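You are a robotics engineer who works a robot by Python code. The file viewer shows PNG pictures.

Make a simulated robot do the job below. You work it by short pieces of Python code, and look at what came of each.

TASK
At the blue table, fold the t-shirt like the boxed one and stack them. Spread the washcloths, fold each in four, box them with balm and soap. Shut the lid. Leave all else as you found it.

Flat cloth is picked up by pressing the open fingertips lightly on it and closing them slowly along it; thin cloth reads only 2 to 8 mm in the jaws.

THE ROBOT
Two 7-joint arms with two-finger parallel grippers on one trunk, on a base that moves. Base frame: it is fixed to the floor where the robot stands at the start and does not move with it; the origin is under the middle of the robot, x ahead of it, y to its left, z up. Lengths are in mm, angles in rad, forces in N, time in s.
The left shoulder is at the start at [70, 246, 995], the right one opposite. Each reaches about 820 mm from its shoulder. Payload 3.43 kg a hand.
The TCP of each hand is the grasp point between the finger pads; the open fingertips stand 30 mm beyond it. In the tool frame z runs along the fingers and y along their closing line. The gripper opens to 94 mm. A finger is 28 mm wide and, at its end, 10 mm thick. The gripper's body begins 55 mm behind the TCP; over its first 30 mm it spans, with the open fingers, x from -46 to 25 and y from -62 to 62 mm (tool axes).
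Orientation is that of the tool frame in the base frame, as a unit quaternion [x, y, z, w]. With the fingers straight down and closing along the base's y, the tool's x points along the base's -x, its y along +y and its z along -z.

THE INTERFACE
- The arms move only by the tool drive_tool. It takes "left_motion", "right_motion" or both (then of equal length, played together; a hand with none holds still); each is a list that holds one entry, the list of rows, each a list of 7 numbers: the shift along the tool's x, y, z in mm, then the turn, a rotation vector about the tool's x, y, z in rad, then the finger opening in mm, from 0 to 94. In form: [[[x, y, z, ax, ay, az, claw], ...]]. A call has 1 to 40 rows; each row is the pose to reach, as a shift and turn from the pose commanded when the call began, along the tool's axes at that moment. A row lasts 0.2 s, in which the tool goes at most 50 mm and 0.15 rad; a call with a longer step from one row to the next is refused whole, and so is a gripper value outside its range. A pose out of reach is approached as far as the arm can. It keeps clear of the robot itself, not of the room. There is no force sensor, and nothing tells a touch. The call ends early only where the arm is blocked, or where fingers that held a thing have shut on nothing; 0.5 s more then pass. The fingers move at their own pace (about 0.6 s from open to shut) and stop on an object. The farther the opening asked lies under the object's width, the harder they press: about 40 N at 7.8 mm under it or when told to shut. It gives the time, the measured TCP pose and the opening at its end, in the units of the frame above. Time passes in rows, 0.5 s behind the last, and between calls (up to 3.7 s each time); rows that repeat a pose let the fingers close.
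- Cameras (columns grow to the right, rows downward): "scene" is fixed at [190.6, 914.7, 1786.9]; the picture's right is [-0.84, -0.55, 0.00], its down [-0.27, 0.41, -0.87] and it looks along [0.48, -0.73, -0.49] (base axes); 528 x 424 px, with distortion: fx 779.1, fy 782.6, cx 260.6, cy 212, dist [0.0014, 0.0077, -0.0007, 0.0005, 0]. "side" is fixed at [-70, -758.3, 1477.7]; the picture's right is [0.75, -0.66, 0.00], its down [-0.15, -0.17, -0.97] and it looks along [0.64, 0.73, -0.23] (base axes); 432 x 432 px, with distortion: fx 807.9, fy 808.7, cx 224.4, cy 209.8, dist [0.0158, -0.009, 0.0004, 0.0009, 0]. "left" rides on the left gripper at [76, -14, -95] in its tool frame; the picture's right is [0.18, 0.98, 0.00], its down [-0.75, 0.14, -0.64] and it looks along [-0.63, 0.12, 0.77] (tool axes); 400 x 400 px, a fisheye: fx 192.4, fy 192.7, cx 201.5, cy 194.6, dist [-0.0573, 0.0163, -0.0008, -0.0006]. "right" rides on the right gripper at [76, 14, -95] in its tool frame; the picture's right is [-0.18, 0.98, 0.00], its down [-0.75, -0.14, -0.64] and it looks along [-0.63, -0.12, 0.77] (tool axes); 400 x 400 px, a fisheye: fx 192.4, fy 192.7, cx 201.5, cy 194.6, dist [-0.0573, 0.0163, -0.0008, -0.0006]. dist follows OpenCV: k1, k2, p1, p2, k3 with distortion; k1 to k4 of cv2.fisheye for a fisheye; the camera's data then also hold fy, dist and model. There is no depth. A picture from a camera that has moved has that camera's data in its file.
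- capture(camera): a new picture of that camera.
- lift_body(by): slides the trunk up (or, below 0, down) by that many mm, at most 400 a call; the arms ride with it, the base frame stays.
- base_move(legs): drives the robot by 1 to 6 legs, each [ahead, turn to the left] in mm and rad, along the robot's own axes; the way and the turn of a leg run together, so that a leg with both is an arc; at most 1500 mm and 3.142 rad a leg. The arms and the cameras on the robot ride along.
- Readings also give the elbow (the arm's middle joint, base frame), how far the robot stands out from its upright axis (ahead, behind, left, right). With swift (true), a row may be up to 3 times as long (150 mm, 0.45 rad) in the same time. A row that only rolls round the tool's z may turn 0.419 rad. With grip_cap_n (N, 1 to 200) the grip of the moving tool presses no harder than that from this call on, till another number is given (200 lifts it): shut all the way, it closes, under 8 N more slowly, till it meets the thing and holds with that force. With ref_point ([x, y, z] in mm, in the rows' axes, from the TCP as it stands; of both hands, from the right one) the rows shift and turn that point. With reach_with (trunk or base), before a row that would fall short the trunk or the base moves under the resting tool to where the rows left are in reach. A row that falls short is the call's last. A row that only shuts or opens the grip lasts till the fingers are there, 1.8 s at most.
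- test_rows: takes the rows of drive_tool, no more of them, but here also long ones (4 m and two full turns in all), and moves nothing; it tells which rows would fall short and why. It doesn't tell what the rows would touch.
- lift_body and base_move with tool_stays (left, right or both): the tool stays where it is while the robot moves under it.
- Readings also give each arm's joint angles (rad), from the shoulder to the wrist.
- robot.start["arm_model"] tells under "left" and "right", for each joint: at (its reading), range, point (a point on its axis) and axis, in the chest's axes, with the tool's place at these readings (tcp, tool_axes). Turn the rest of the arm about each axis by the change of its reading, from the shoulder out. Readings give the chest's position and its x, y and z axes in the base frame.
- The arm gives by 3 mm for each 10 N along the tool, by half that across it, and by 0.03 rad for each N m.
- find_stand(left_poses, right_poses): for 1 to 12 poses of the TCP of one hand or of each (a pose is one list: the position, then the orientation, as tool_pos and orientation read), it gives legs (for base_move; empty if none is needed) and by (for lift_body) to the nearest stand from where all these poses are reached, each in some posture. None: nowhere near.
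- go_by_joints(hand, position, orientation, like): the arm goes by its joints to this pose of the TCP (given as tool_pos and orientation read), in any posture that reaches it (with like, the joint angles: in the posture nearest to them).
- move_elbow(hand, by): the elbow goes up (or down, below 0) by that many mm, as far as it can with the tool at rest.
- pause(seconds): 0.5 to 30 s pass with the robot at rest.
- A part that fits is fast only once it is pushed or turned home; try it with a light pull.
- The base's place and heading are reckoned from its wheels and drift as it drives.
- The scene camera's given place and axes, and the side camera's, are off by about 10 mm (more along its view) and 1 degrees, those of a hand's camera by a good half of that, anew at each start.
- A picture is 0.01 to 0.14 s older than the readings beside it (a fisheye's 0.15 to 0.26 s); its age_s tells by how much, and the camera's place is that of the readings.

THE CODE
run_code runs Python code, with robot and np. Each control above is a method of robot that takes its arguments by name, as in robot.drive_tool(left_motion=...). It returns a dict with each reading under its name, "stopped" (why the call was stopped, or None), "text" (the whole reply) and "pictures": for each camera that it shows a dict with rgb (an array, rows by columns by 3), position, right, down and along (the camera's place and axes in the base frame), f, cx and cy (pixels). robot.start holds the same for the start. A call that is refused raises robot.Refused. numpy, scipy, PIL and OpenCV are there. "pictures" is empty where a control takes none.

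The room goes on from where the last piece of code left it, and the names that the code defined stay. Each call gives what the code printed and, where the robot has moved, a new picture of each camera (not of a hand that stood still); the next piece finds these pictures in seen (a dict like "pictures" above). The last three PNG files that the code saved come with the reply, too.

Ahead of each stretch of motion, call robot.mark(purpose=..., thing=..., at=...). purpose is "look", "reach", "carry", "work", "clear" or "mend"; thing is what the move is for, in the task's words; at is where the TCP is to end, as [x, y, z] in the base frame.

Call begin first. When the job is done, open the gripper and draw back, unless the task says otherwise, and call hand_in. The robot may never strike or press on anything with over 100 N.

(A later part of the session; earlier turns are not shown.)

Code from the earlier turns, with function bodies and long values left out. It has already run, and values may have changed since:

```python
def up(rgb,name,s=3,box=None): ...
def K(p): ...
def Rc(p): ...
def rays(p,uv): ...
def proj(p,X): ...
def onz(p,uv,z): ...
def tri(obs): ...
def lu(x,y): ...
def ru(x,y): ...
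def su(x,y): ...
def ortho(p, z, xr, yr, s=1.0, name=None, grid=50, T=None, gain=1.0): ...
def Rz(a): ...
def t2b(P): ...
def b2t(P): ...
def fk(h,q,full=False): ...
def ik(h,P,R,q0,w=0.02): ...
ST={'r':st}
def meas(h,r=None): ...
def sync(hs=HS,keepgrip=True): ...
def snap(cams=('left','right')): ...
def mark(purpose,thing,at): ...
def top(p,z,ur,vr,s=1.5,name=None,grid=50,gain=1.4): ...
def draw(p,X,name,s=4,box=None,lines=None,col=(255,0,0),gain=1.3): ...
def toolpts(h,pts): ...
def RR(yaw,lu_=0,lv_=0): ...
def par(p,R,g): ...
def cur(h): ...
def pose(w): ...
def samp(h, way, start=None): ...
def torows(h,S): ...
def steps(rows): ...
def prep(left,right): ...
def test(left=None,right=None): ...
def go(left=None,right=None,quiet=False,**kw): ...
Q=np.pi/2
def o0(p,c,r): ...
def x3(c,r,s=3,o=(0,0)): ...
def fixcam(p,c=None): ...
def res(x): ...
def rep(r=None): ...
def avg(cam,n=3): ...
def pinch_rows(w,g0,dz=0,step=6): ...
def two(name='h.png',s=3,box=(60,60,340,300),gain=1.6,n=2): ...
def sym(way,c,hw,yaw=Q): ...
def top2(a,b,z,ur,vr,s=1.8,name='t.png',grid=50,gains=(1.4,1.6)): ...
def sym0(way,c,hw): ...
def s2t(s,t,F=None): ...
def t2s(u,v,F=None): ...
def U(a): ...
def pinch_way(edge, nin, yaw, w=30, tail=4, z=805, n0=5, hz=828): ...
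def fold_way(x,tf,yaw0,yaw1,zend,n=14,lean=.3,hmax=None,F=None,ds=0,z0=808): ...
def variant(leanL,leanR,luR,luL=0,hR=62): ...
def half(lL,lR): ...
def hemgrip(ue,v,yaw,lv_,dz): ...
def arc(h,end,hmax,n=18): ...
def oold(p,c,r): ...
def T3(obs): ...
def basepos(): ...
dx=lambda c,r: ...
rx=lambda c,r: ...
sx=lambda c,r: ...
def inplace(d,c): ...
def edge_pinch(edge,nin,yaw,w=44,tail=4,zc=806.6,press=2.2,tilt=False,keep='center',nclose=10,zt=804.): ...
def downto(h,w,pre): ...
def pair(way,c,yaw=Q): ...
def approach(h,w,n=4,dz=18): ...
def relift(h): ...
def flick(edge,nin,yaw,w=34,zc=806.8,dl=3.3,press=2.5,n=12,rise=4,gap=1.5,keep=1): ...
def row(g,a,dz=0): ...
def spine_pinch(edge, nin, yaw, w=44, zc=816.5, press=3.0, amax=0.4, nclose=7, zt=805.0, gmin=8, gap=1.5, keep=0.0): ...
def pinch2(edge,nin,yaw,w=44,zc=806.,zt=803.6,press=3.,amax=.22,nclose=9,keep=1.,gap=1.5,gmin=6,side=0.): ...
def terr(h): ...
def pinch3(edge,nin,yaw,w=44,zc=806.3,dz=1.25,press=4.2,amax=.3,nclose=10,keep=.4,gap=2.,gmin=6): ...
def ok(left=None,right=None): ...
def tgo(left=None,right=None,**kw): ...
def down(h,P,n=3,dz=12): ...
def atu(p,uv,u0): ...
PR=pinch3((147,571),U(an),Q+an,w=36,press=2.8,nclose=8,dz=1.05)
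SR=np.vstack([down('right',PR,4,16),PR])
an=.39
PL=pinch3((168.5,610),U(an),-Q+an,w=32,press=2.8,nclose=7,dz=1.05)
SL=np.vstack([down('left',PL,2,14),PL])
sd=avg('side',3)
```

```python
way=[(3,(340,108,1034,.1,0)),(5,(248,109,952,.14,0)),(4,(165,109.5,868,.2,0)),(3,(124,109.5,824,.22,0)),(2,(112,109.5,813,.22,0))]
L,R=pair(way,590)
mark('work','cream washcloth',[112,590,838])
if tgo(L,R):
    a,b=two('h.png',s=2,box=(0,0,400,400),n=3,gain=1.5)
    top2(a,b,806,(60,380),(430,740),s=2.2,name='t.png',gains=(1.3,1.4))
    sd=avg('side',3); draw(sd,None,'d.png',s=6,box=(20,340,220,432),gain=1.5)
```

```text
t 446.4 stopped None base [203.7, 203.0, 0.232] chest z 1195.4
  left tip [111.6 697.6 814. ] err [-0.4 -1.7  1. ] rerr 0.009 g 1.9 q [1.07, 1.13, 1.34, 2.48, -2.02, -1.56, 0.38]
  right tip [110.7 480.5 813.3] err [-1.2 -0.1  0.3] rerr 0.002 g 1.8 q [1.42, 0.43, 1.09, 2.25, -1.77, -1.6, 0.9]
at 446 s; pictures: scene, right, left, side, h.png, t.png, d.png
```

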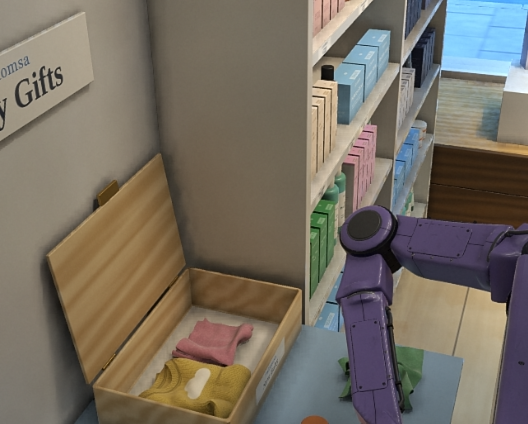

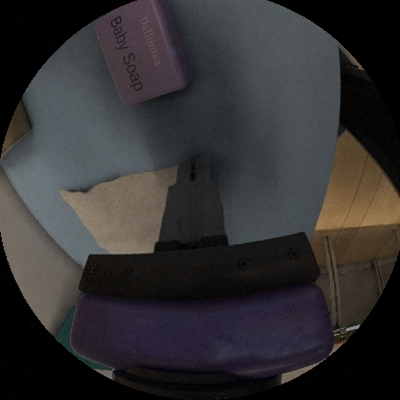

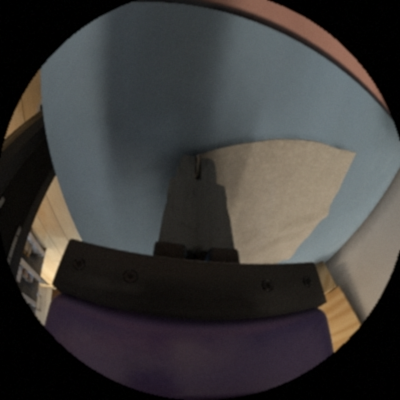

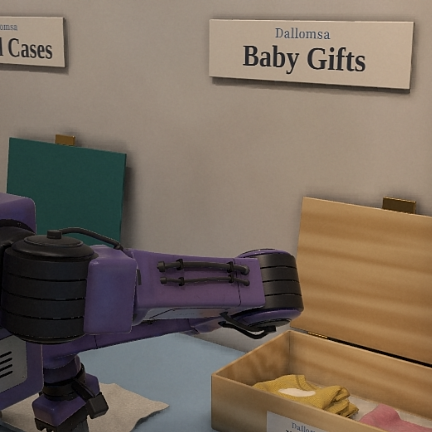

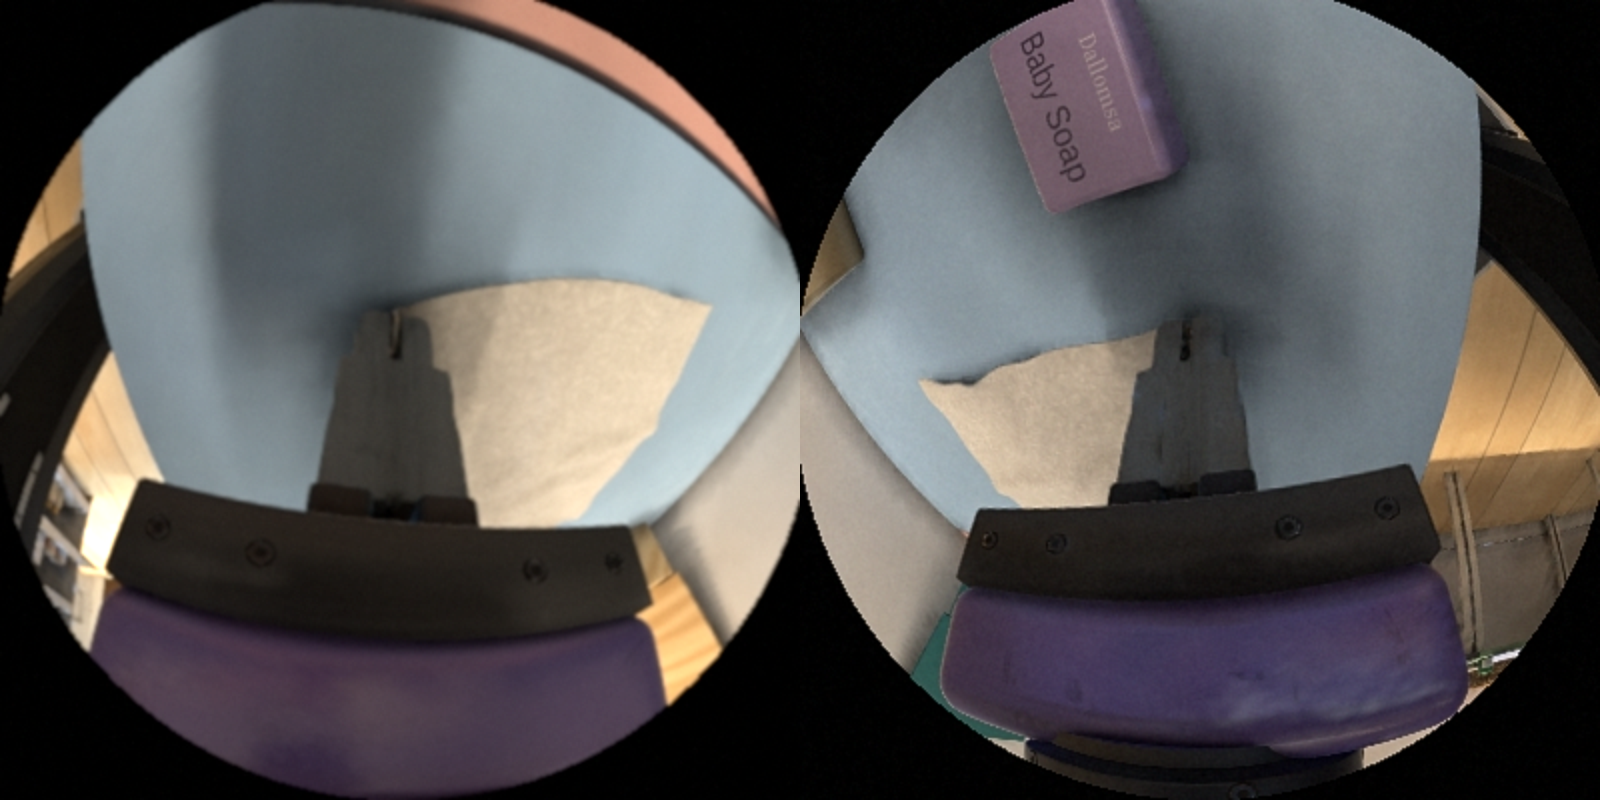

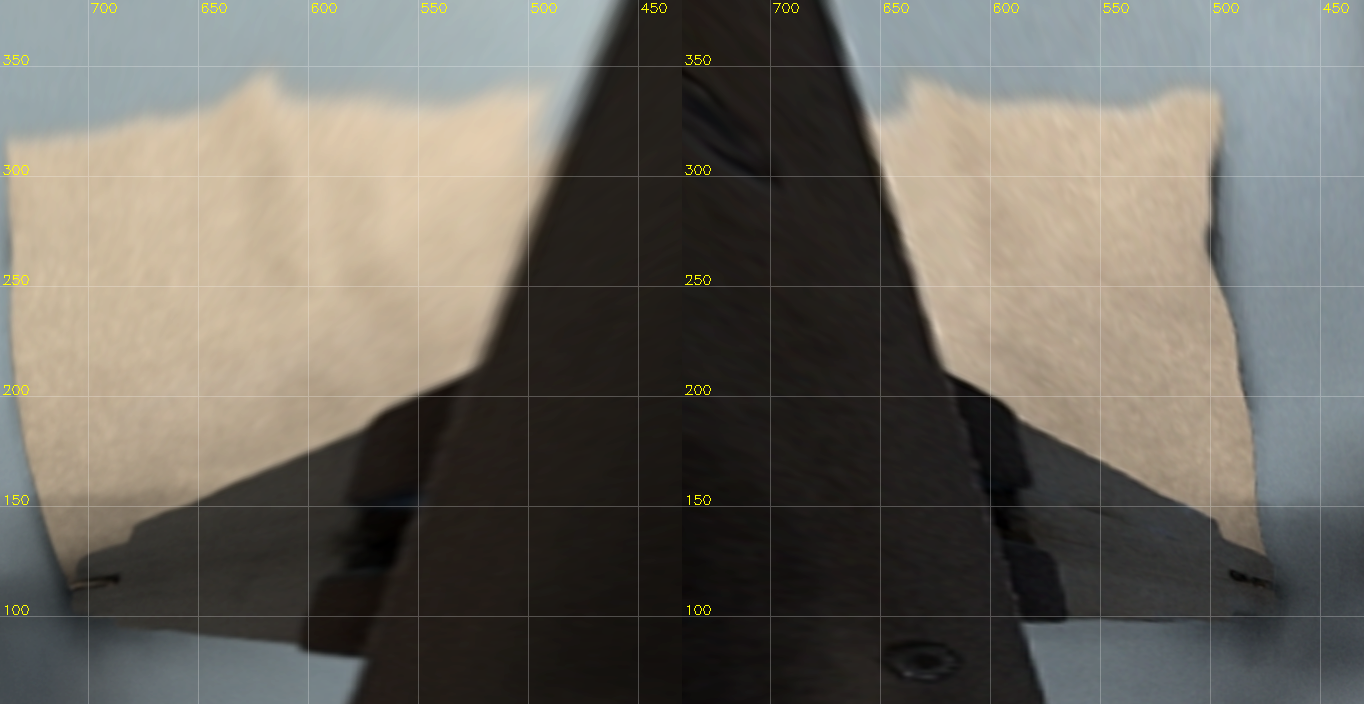

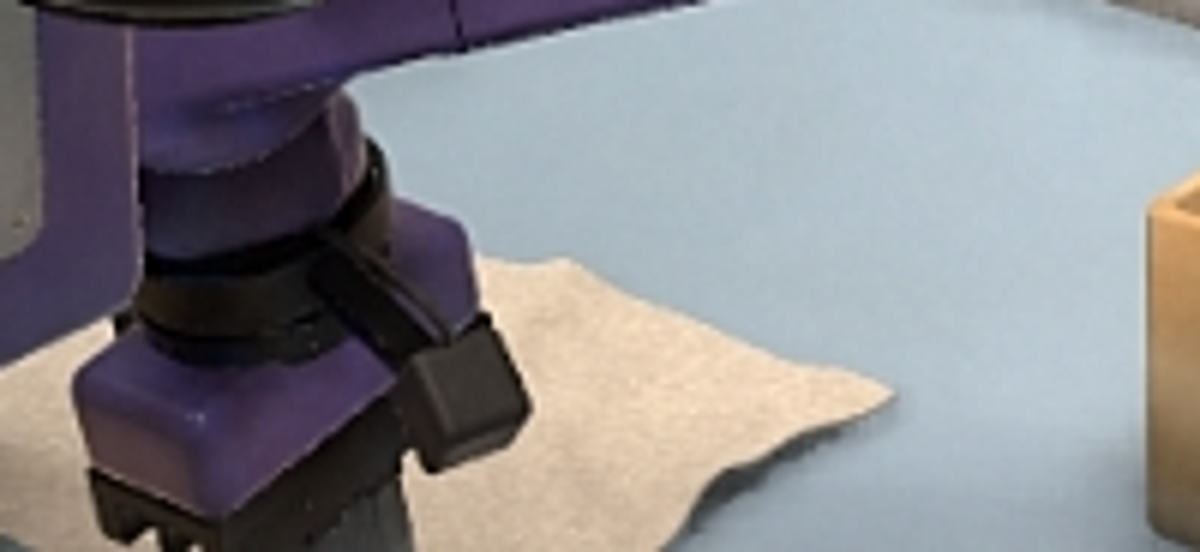

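```python
AL=arc('left',[281,718,812.5,-Q+.15,.05,0.02,0],66,16); AR=arc('right',[315,507,812.5,Q+.15,.05,0,0],76,16)
L2=samp('left',[(2,[287,718,811.6,-Q+.15,.05,0.02,14]),(5,[322,721,811.6,-Q+.15,.05,0.02,16]),(3,[324,718,846,-Q+.2,.04,0.02,26])],AL[-1])
R2=samp('right',[(2,[321,507,811.8,Q+.15,.05,0,14]),(5,[346,508,811.8,Q+.15,.05,0,16]),(3,[348,506,846,Q+.1,.05,0,26])],AR[-1])
mark('work','cream washcloth',[300,612,837])
if tgo(np.vstack([AL,L2]),np.vstack([AR,R2])):
    a,b=two('h.png',s=3,box=(40,80,340,260),n=3,gain=1.6)
    top2(a,b,808,(170,380),(460,770),s=2.2,name='t.png',gains=(1.3,1.4))
    sd=avg('side',3); draw(sd,None,'d.png',s=6,box=(20,340,220,432),gain=1.5)
```

```text
t 452.3 stopped None base [203.7, 203.0, 0.232] chest z 1194.5
  left tip [323.8 717.7 846.5] err [-0.2 -0.1  0.5] rerr 0.007 g 26.2 q [1.29, 0.79, 1.56, 1.68, -1.35, -1.63, 0.02]
  right tip [346.7 505.7 845.9] err [-1.3 -0.3 -0.1] rerr 0.006 g 26.8 q [1.41, 0.26, 1.4, 1.33, -1.26, -1.56, -0.09]
at 452 s; pictures: scene, right, left, side, h.png, t.png, d.png
```

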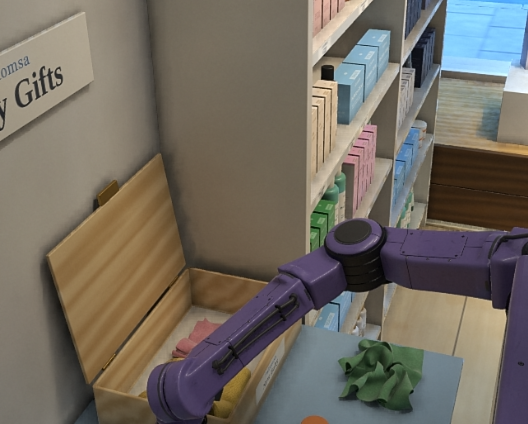

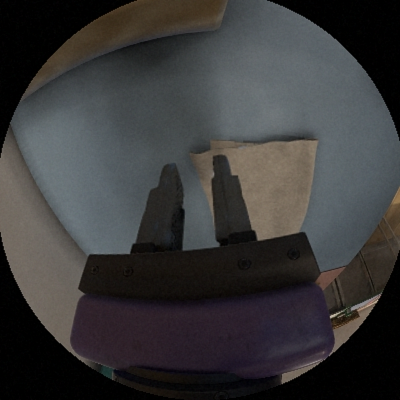

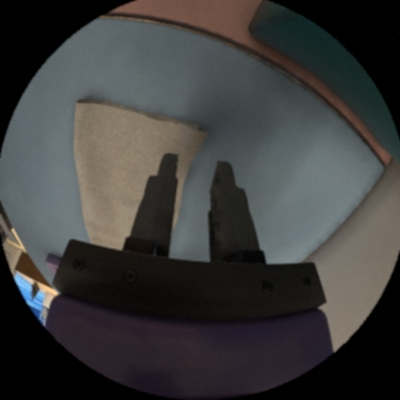

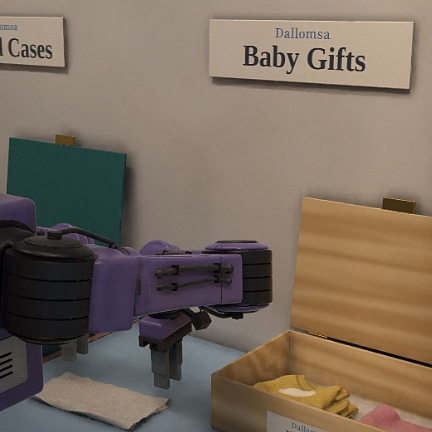

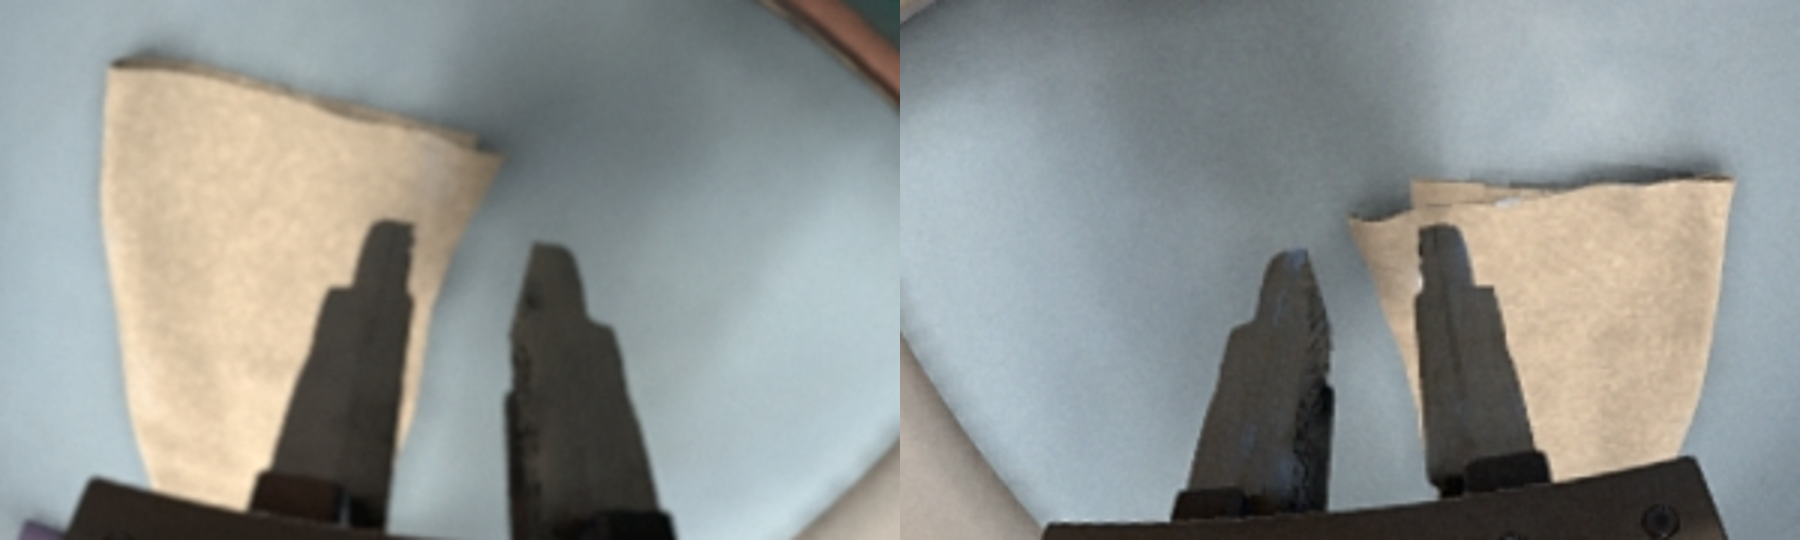

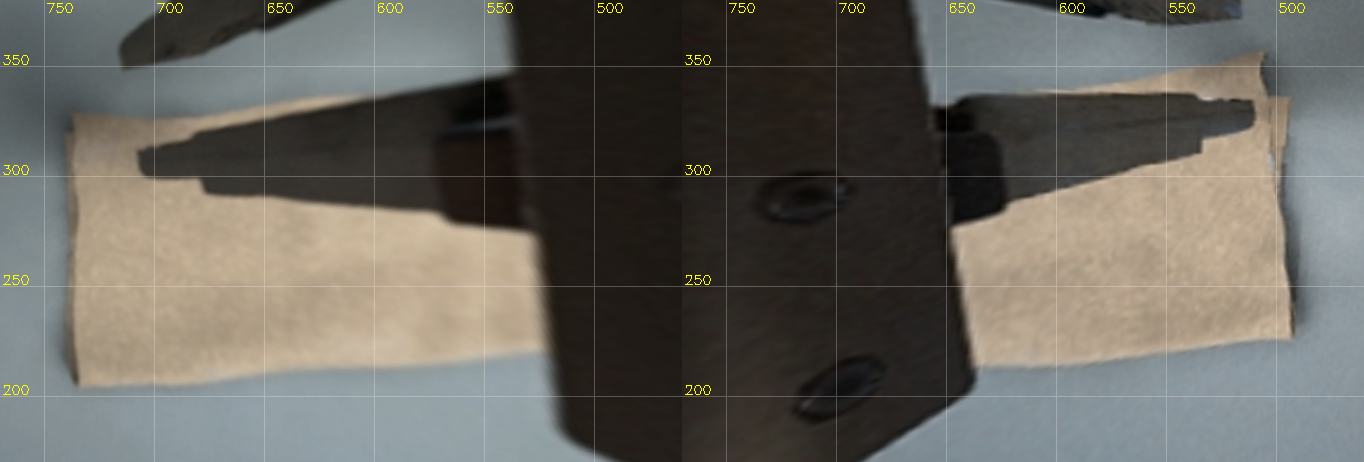

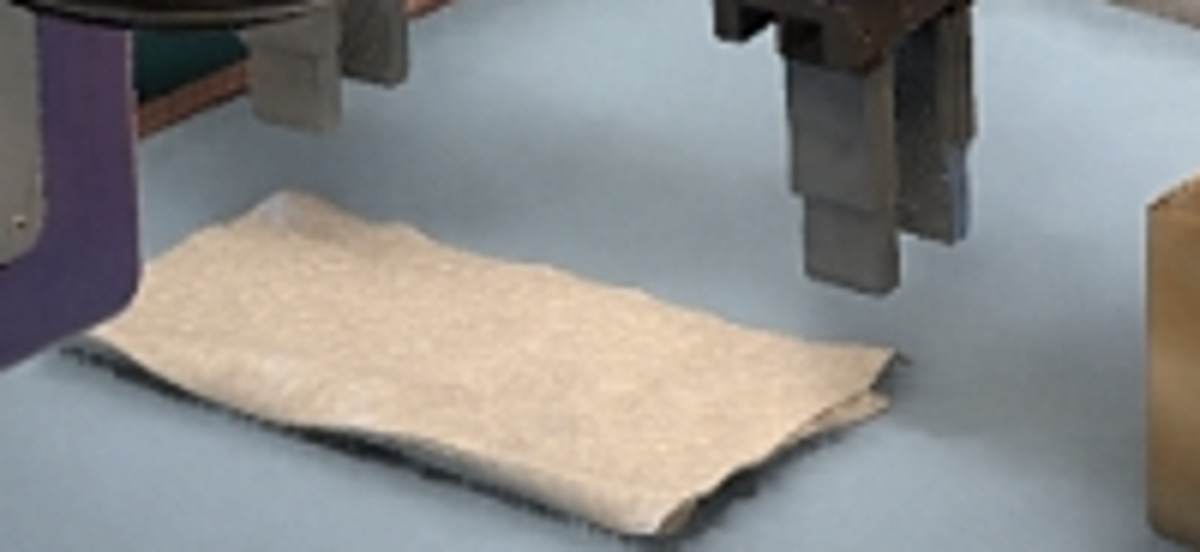

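```python
an=-Q+.03
P2=pinch3((268,739.5),U(an),.03,w=36,zc=807.6,dz=2.6,press=2.8,nclose=9,keep=.6)
w=P2[0].copy(); w[2]+=14
L=[(7,[295,718,858,-.75,.03,-.03,32]),(8,w),(3,P2[0])]
R=[(7,[290,440,905,1.0,.05,0,34]),(10,[235,345,915,0.1,0,0,42])]
mark('reach','cream washcloth',[268,716,832])
if tgo(np.vstack([samp('left',L),P2]),R):
    a,b=avg('left',3),avg('right',3)
    draw(a,None,'l.png',s=4,box=(80,70,320,240),gain=1.7)
    top2(a,b,808,(170,380),(460,770),s=2.2,name='t.png',gains=(1.3,1.4))
```

```text
t 459.0 stopped None base [203.7, 203.0, 0.232] chest z 1194.1
  left tip [268.2 716.3 806.9] err [-0.5  1.6  2.5] rerr 0.006 g 5.0 q [1.22, 0.96, 1.49, 1.82, -1.38, -1.33, 1.26]
  right tip [234.1 344.3 915.1] err [-0.9 -0.7  0.1] rerr 0.002 g 41.9 q [1.74, 0.93, 1.2, 2.09, -1.14, -1.57, 1.53]
at 459 s; pictures: scene, right, left, side, l.png, t.png
```

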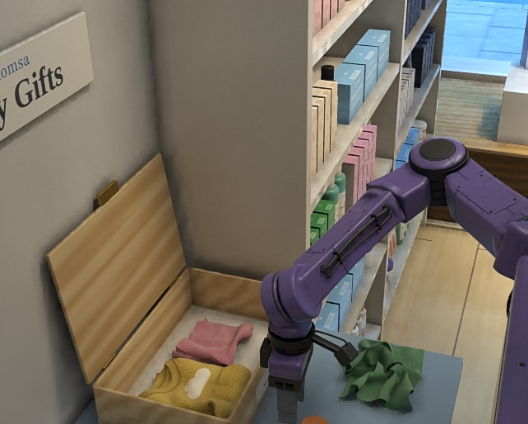

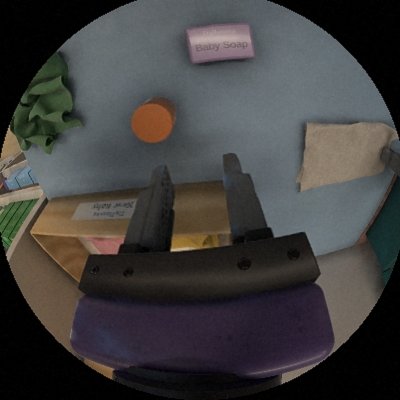

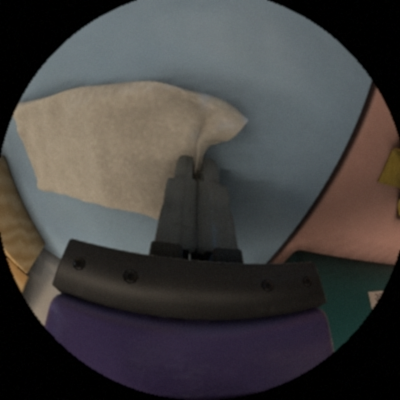

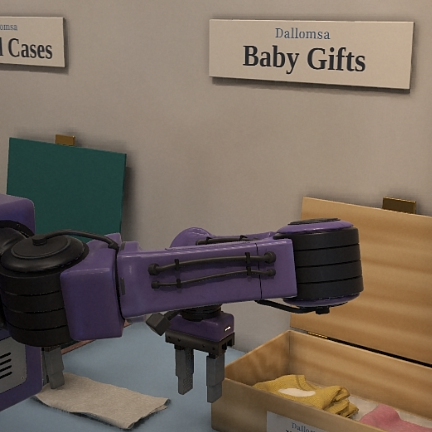

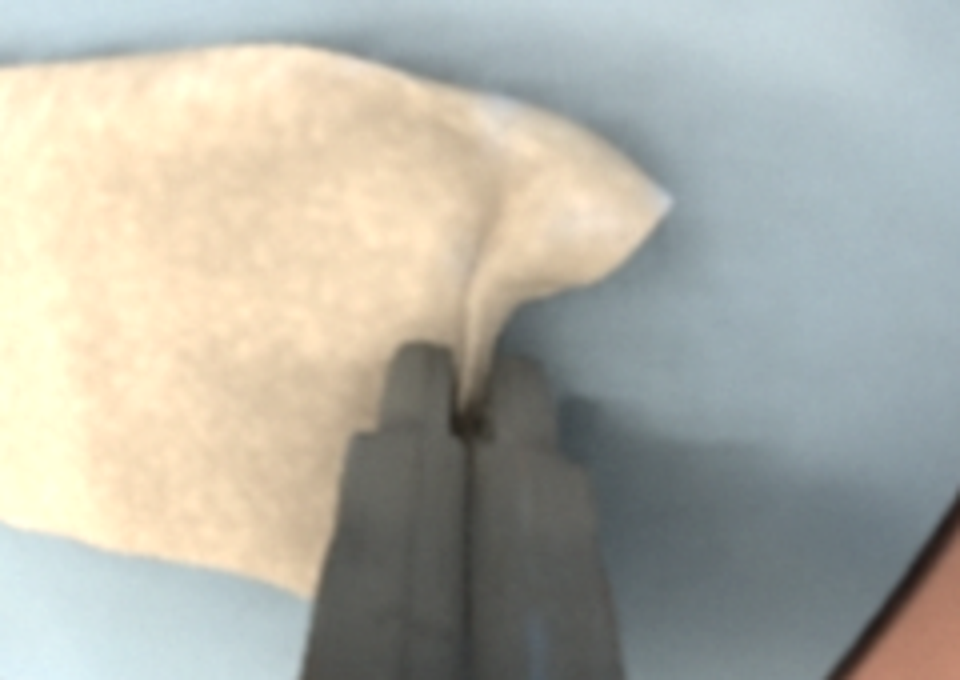

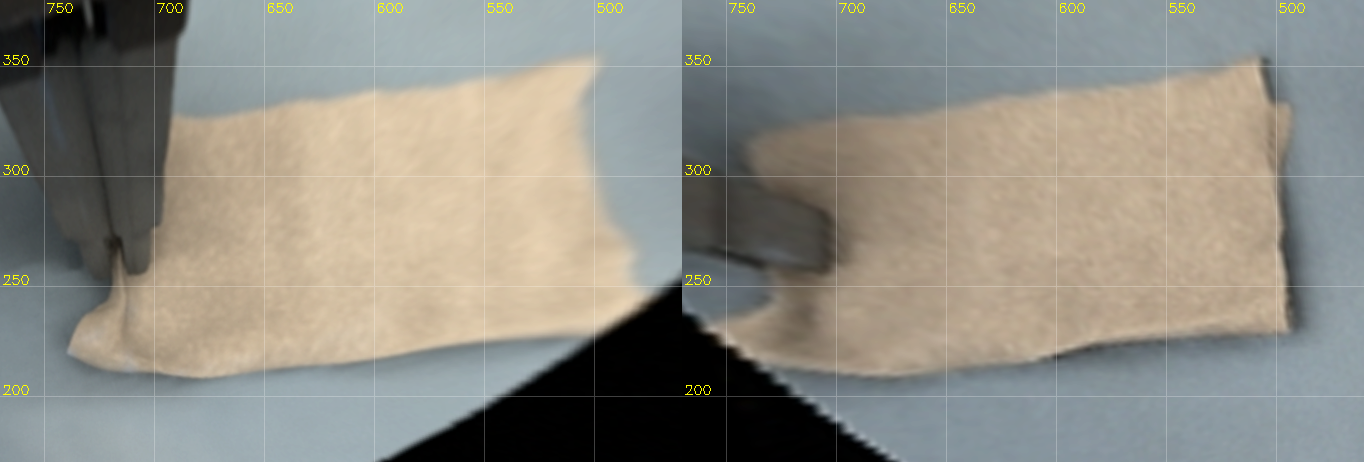

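```python
AL=arc('left',[285,529,817,.13,0,-0.06,0],72,18)
mark('work','cream washcloth',[285,529,842])
if tgo(AL[:6],None):
    a=avg('left',3); sd=avg('side',3)
    draw(a,None,'l.png',s=4,box=(80,70,320,240),gain=1.7)
    draw(sd,None,'d.png',s=7,box=(20,320,190,432),gain=1.6)
```

```text
t 460.7 stopped None base [203.7, 203.0, 0.232] chest z 1194.2
  left tip [272.  678.3 864.1] err [ 0.  -0.5  0.5] rerr 0.003 g 5.0 q [1.34, 0.89, 1.5, 1.89, -1.28, -1.48, 1.48]
  right tip [235.3 344.4 914.9] err [ 0.3 -0.6 -0.1] rerr 0.002 g 41.9 q [1.74, 0.92, 1.2, 2.09, -1.14, -1.57, 1.53]
at 461 s; pictures: scene, left, side, l.png, d.png
```

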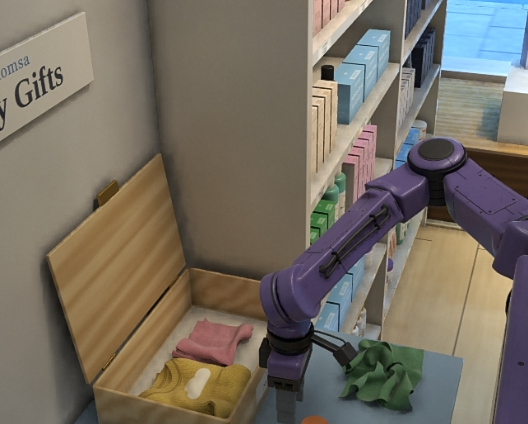

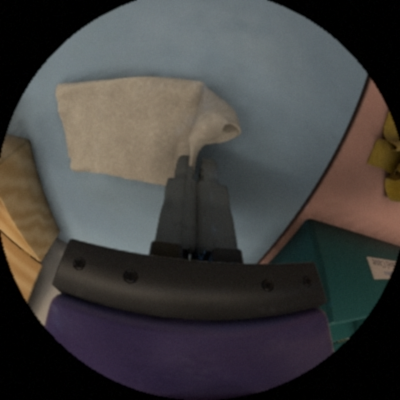

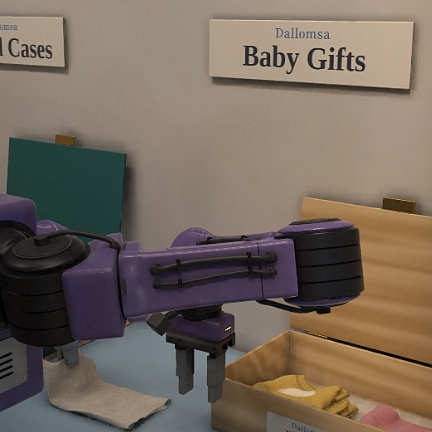

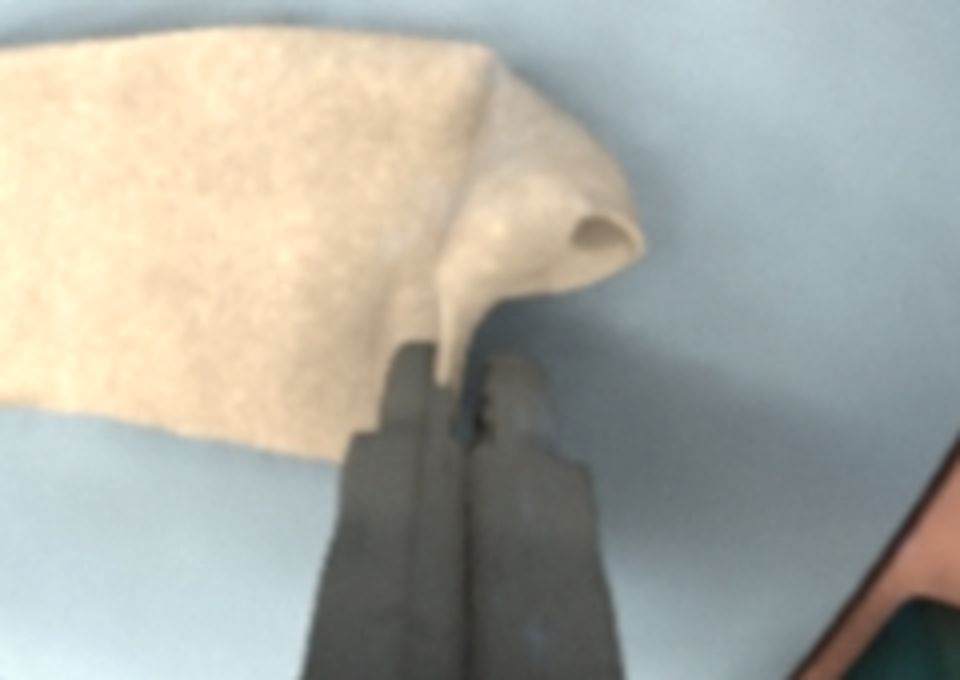

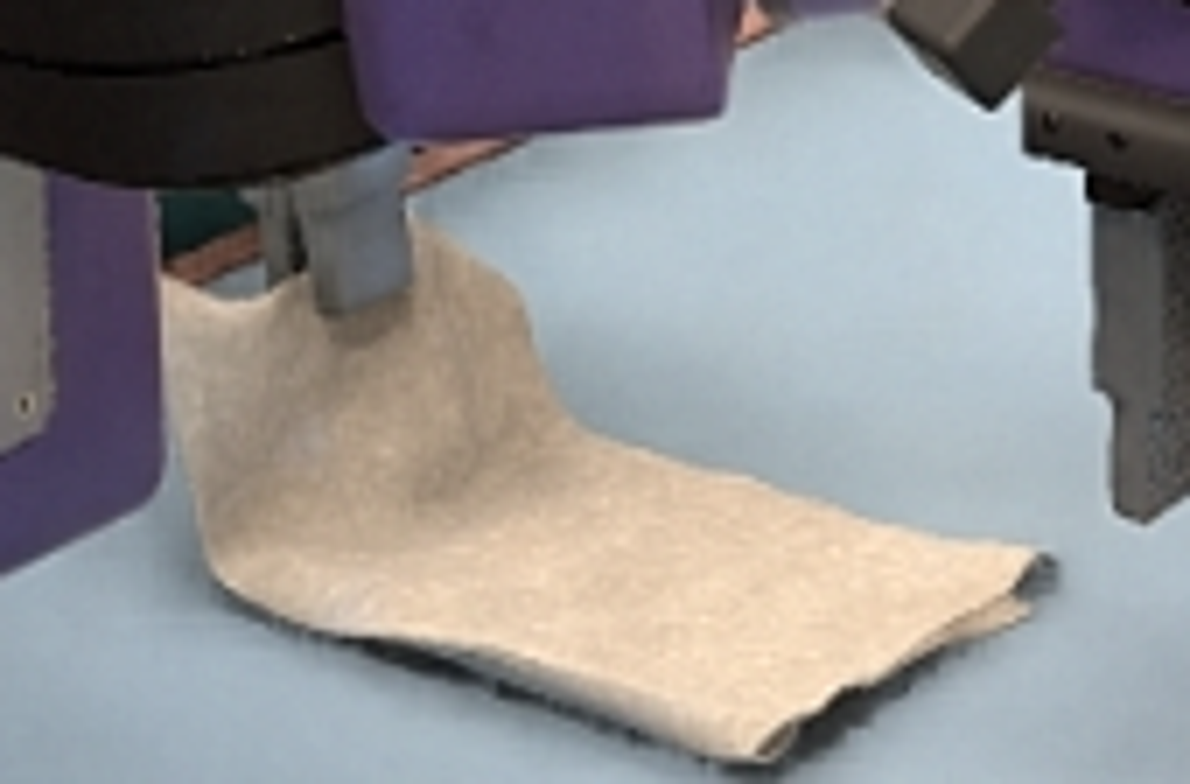

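```python
if tgo(AL[6:],None):
    a,b=avg('left',3),avg('right',3); sd=avg('side',3)
    draw(a,None,'l.png',s=4,box=(120,60,360,260),gain=1.7)
    draw(sd,None,'d.png',s=7,box=(40,320,210,432),gain=1.6)
    top2(a,b,810,(190,390),(460,670),s=3.2,name='t.png',gains=(1.3,1.4))
```

```text
t 463.4 stopped None base [203.7, 203.0, 0.232] chest z 1195.1
  left tip [285.3 528.1 818. ] err [ 0.1 -0.8  0.9] rerr 0.008 g 4.8 q [1.3, 0.34, 1.43, 1.53, -1.36, -1.52, 1.78]
  right tip [235.4 344.4 914.7] err [ 0.4 -0.6 -0.3] rerr 0.002 g 41.9 q [1.74, 0.92, 1.2, 2.09, -1.14, -1.56, 1.53]
at 464 s; pictures: scene, left, side, l.png, d.png, t.png
```

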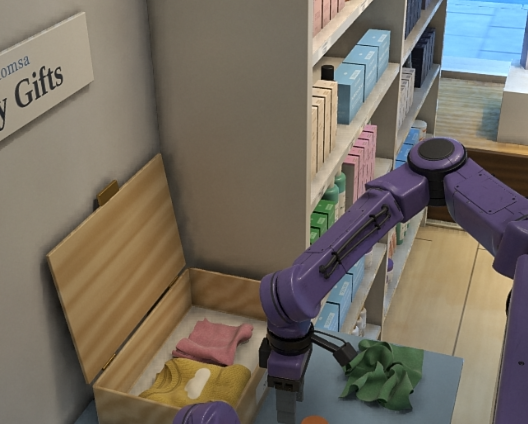

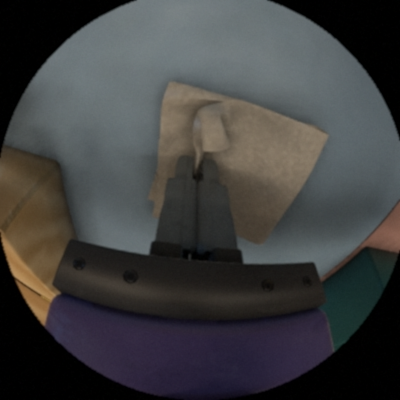

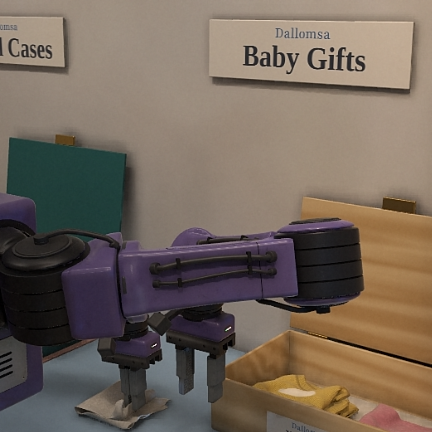

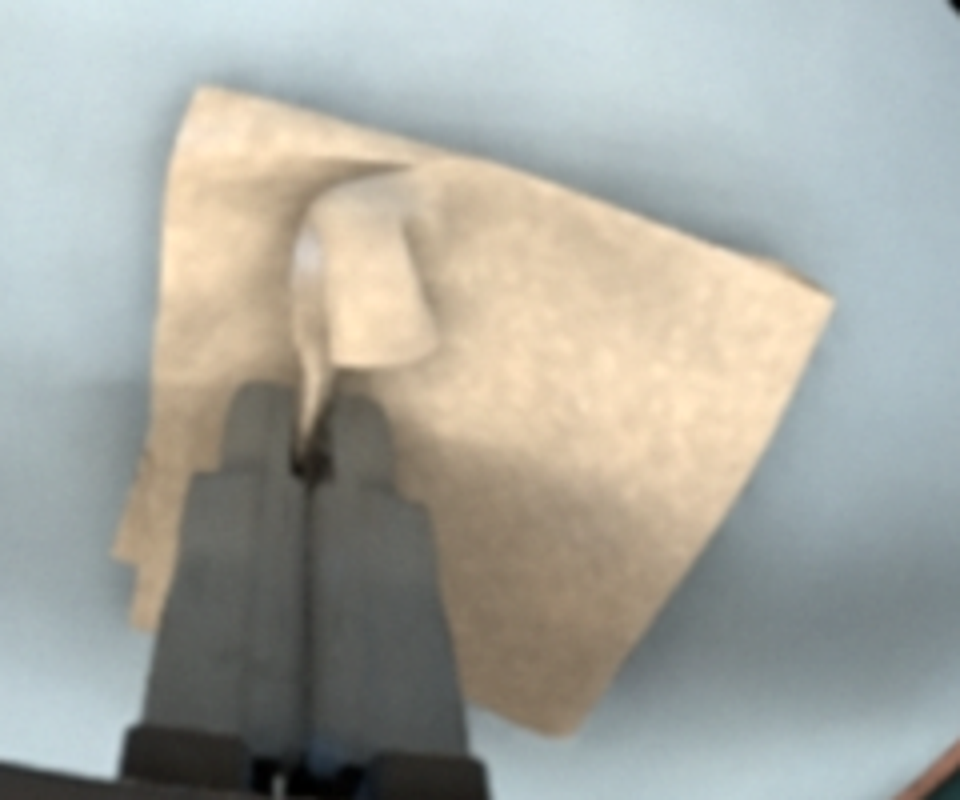

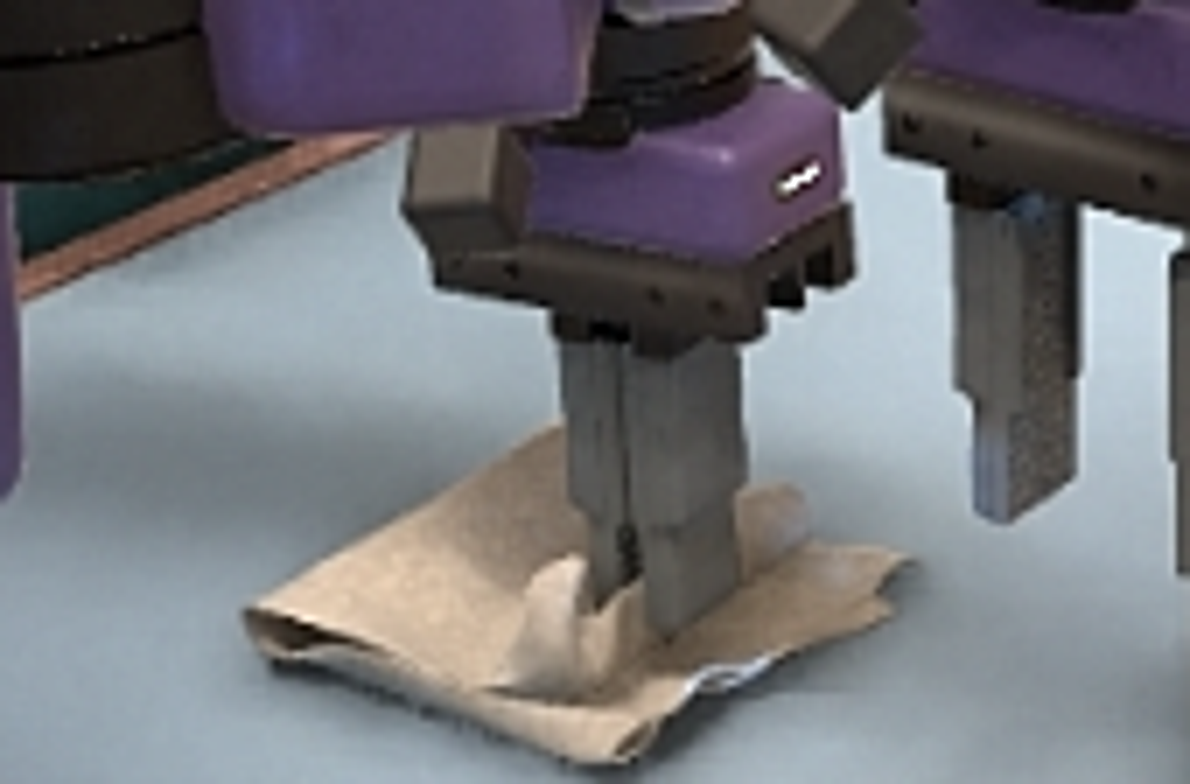

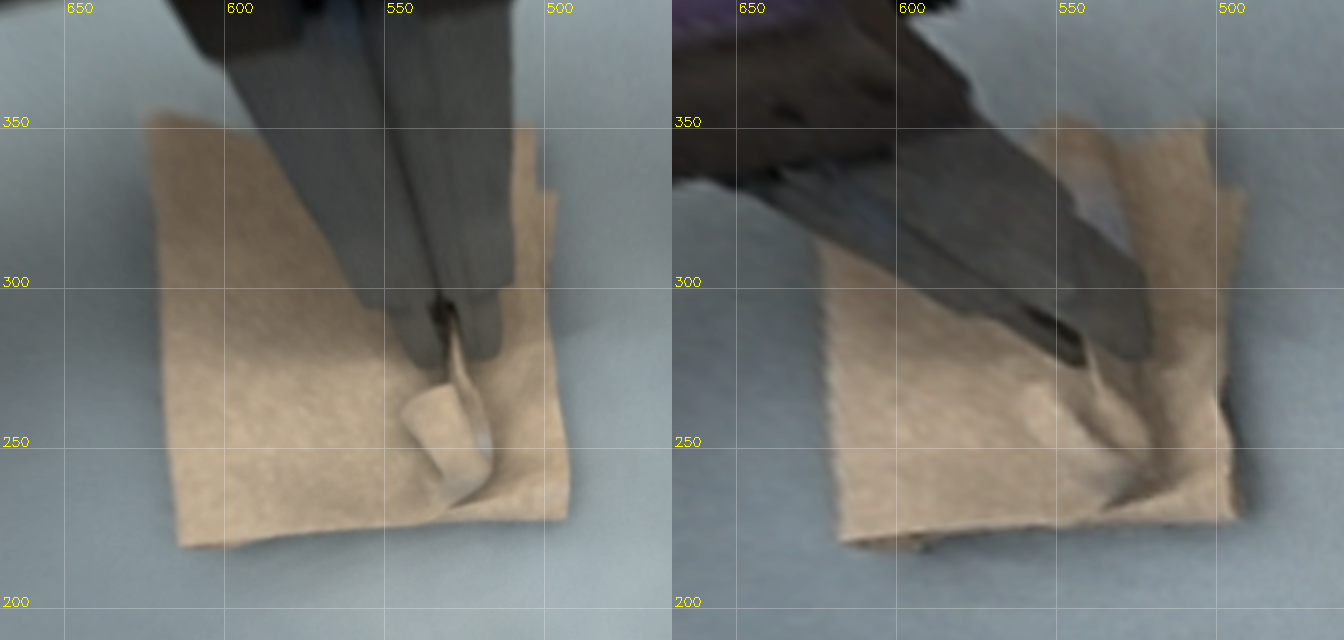

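```python
L=[(2,[286,523,816.3,.13,0,-.08,14]),(5,[288,492,815.8,.13,0,-.09,16]),(3,[287,494,850,.12,0,-.06,24]),(8,[262,690,915,-0.3,0,0,32])]
R=[(11,[235,345,915,0.1,0,0,42]),(7,[282,480,862,0.08,0,.08,44])]
if tgo(L,R):
    a,b=avg('left',3),avg('right',3); sd=avg('side',3)
    draw(b,None,'r.png',s=5,box=(140,70,340,240),gain=1.6)
    draw(sd,None,'d.png',s=7,box=(40,340,210,432),gain=1.6)
    top2(a,b,812,(190,390),(460,670),s=3.2,name='t.png',gains=(1.3,1.4))
```

```text
t 468.1 stopped None base [203.7, 203.0, 0.232] chest z 1190.5
  left tip [262.4 689.8 915. ] err [ 0.3 -0.2  0. ] rerr 0.004 g 32.9 q [1.47, 0.87, 1.51, 1.96, -1.14, -1.77, 1.33]
  right tip [281.6 479.3 861.6] err [-0.4 -0.7 -0.4] rerr 0.005 g 44.9 q [1.59, 0.46, 1.23, 1.7, -1.18, -1.38, 1.55]
at 468 s; pictures: scene, right, left, side, r.png, d.png, t.png
```

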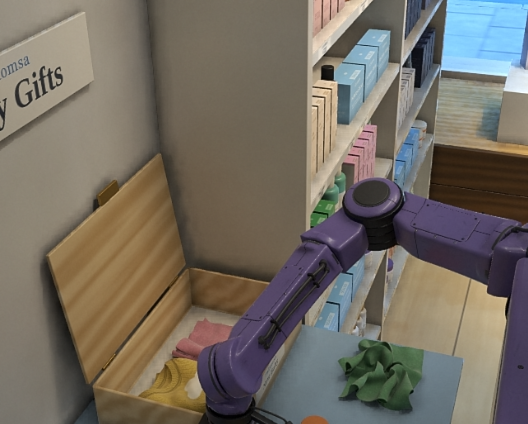

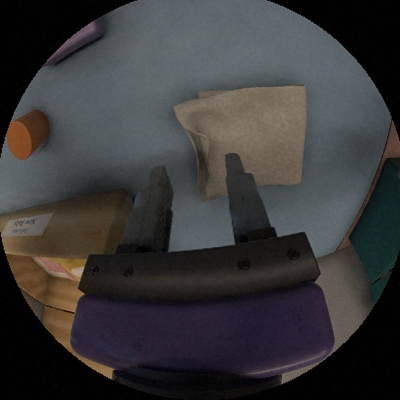

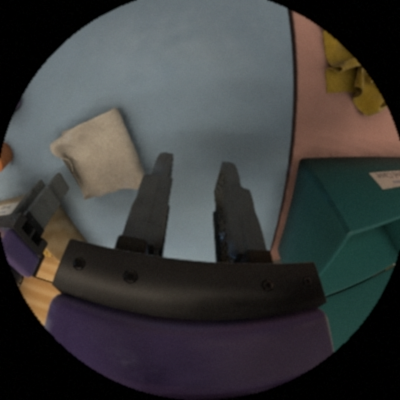

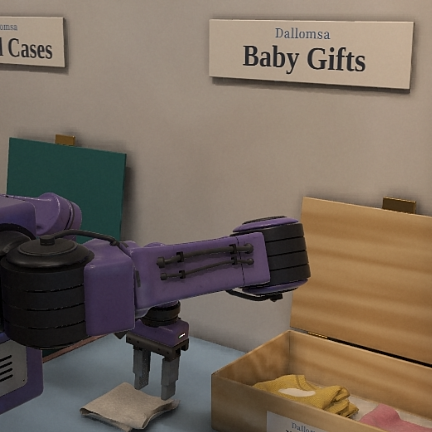

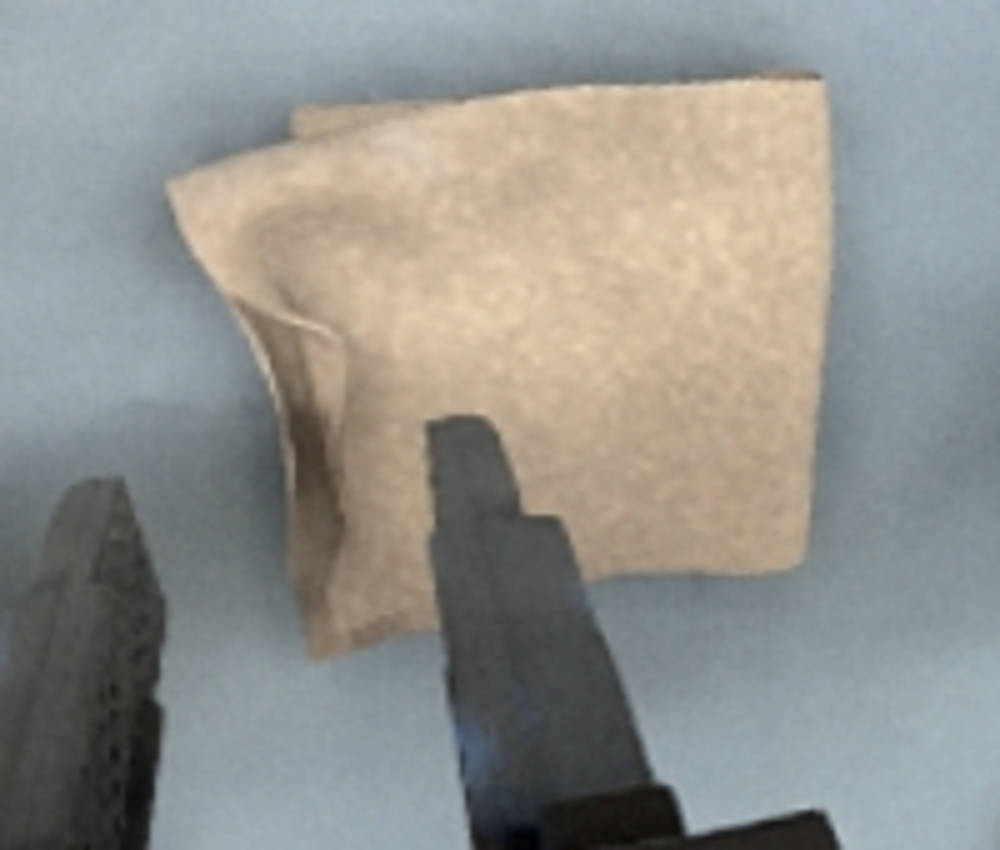

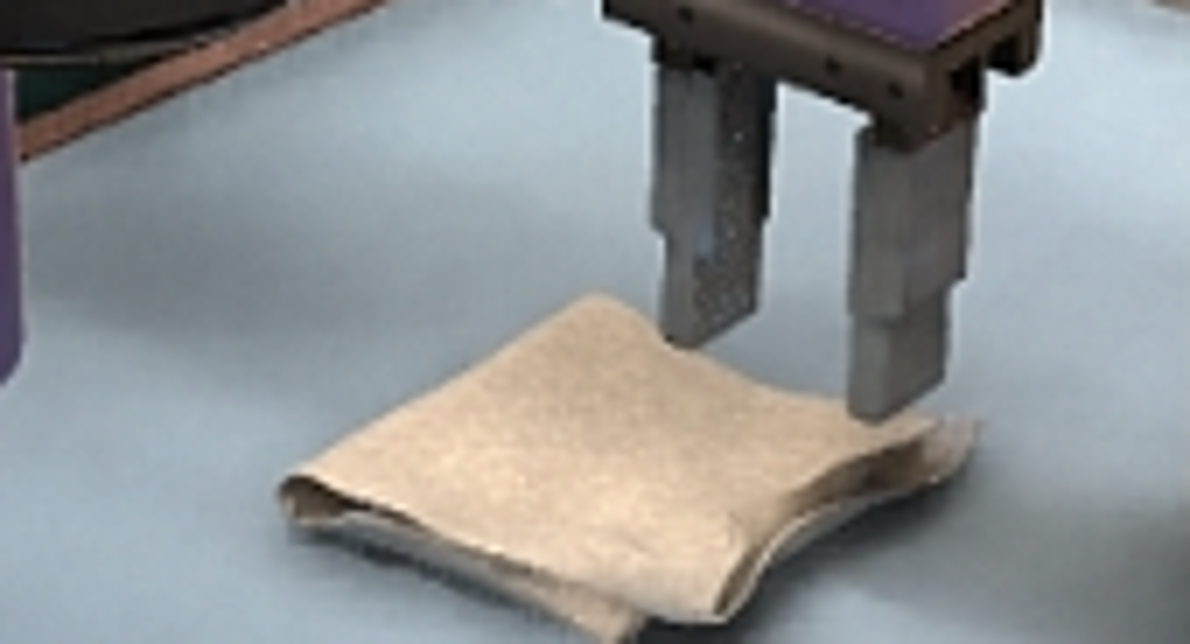

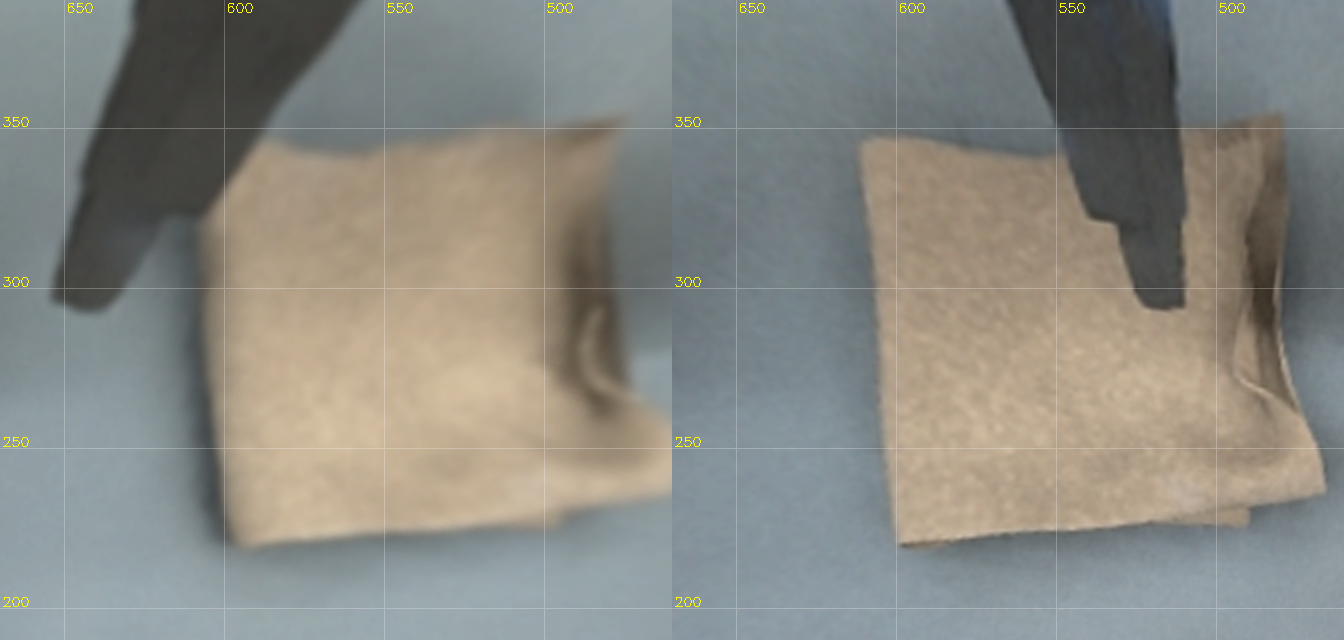

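```python
rep()
```

```text
t 468.1 stopped None base [203.7, 203.0, 0.232] chest z 1190.5
  left tip [262.4 689.8 915. ] err [ 0.3 -0.2  0. ] rerr 0.004 g 32.9 q [1.47, 0.87, 1.51, 1.96, -1.14, -1.77, 1.33]
  right tip [281.6 479.3 861.6] err [-0.4 -0.7 -0.4] rerr 0.005 g 44.9 q [1.59, 0.46, 1.23, 1.7, -1.18, -1.38, 1.55]
at 468 s; pictures: none, as the robot has not moved
```

```python
a,b=two('h.png',s=2.2,box=(0,0,400,400),gain=1.3,n=3)
top2(a,b,810,(180,400),(420,660),s=3,name='t.png',grid=20,gains=(1.2,1.3))
s=avg('scene',3); draw(s,None,'s.png',2,None,gain=1.1)
```

```text
at 468 s; pictures: h.png, t.png, s.png
```

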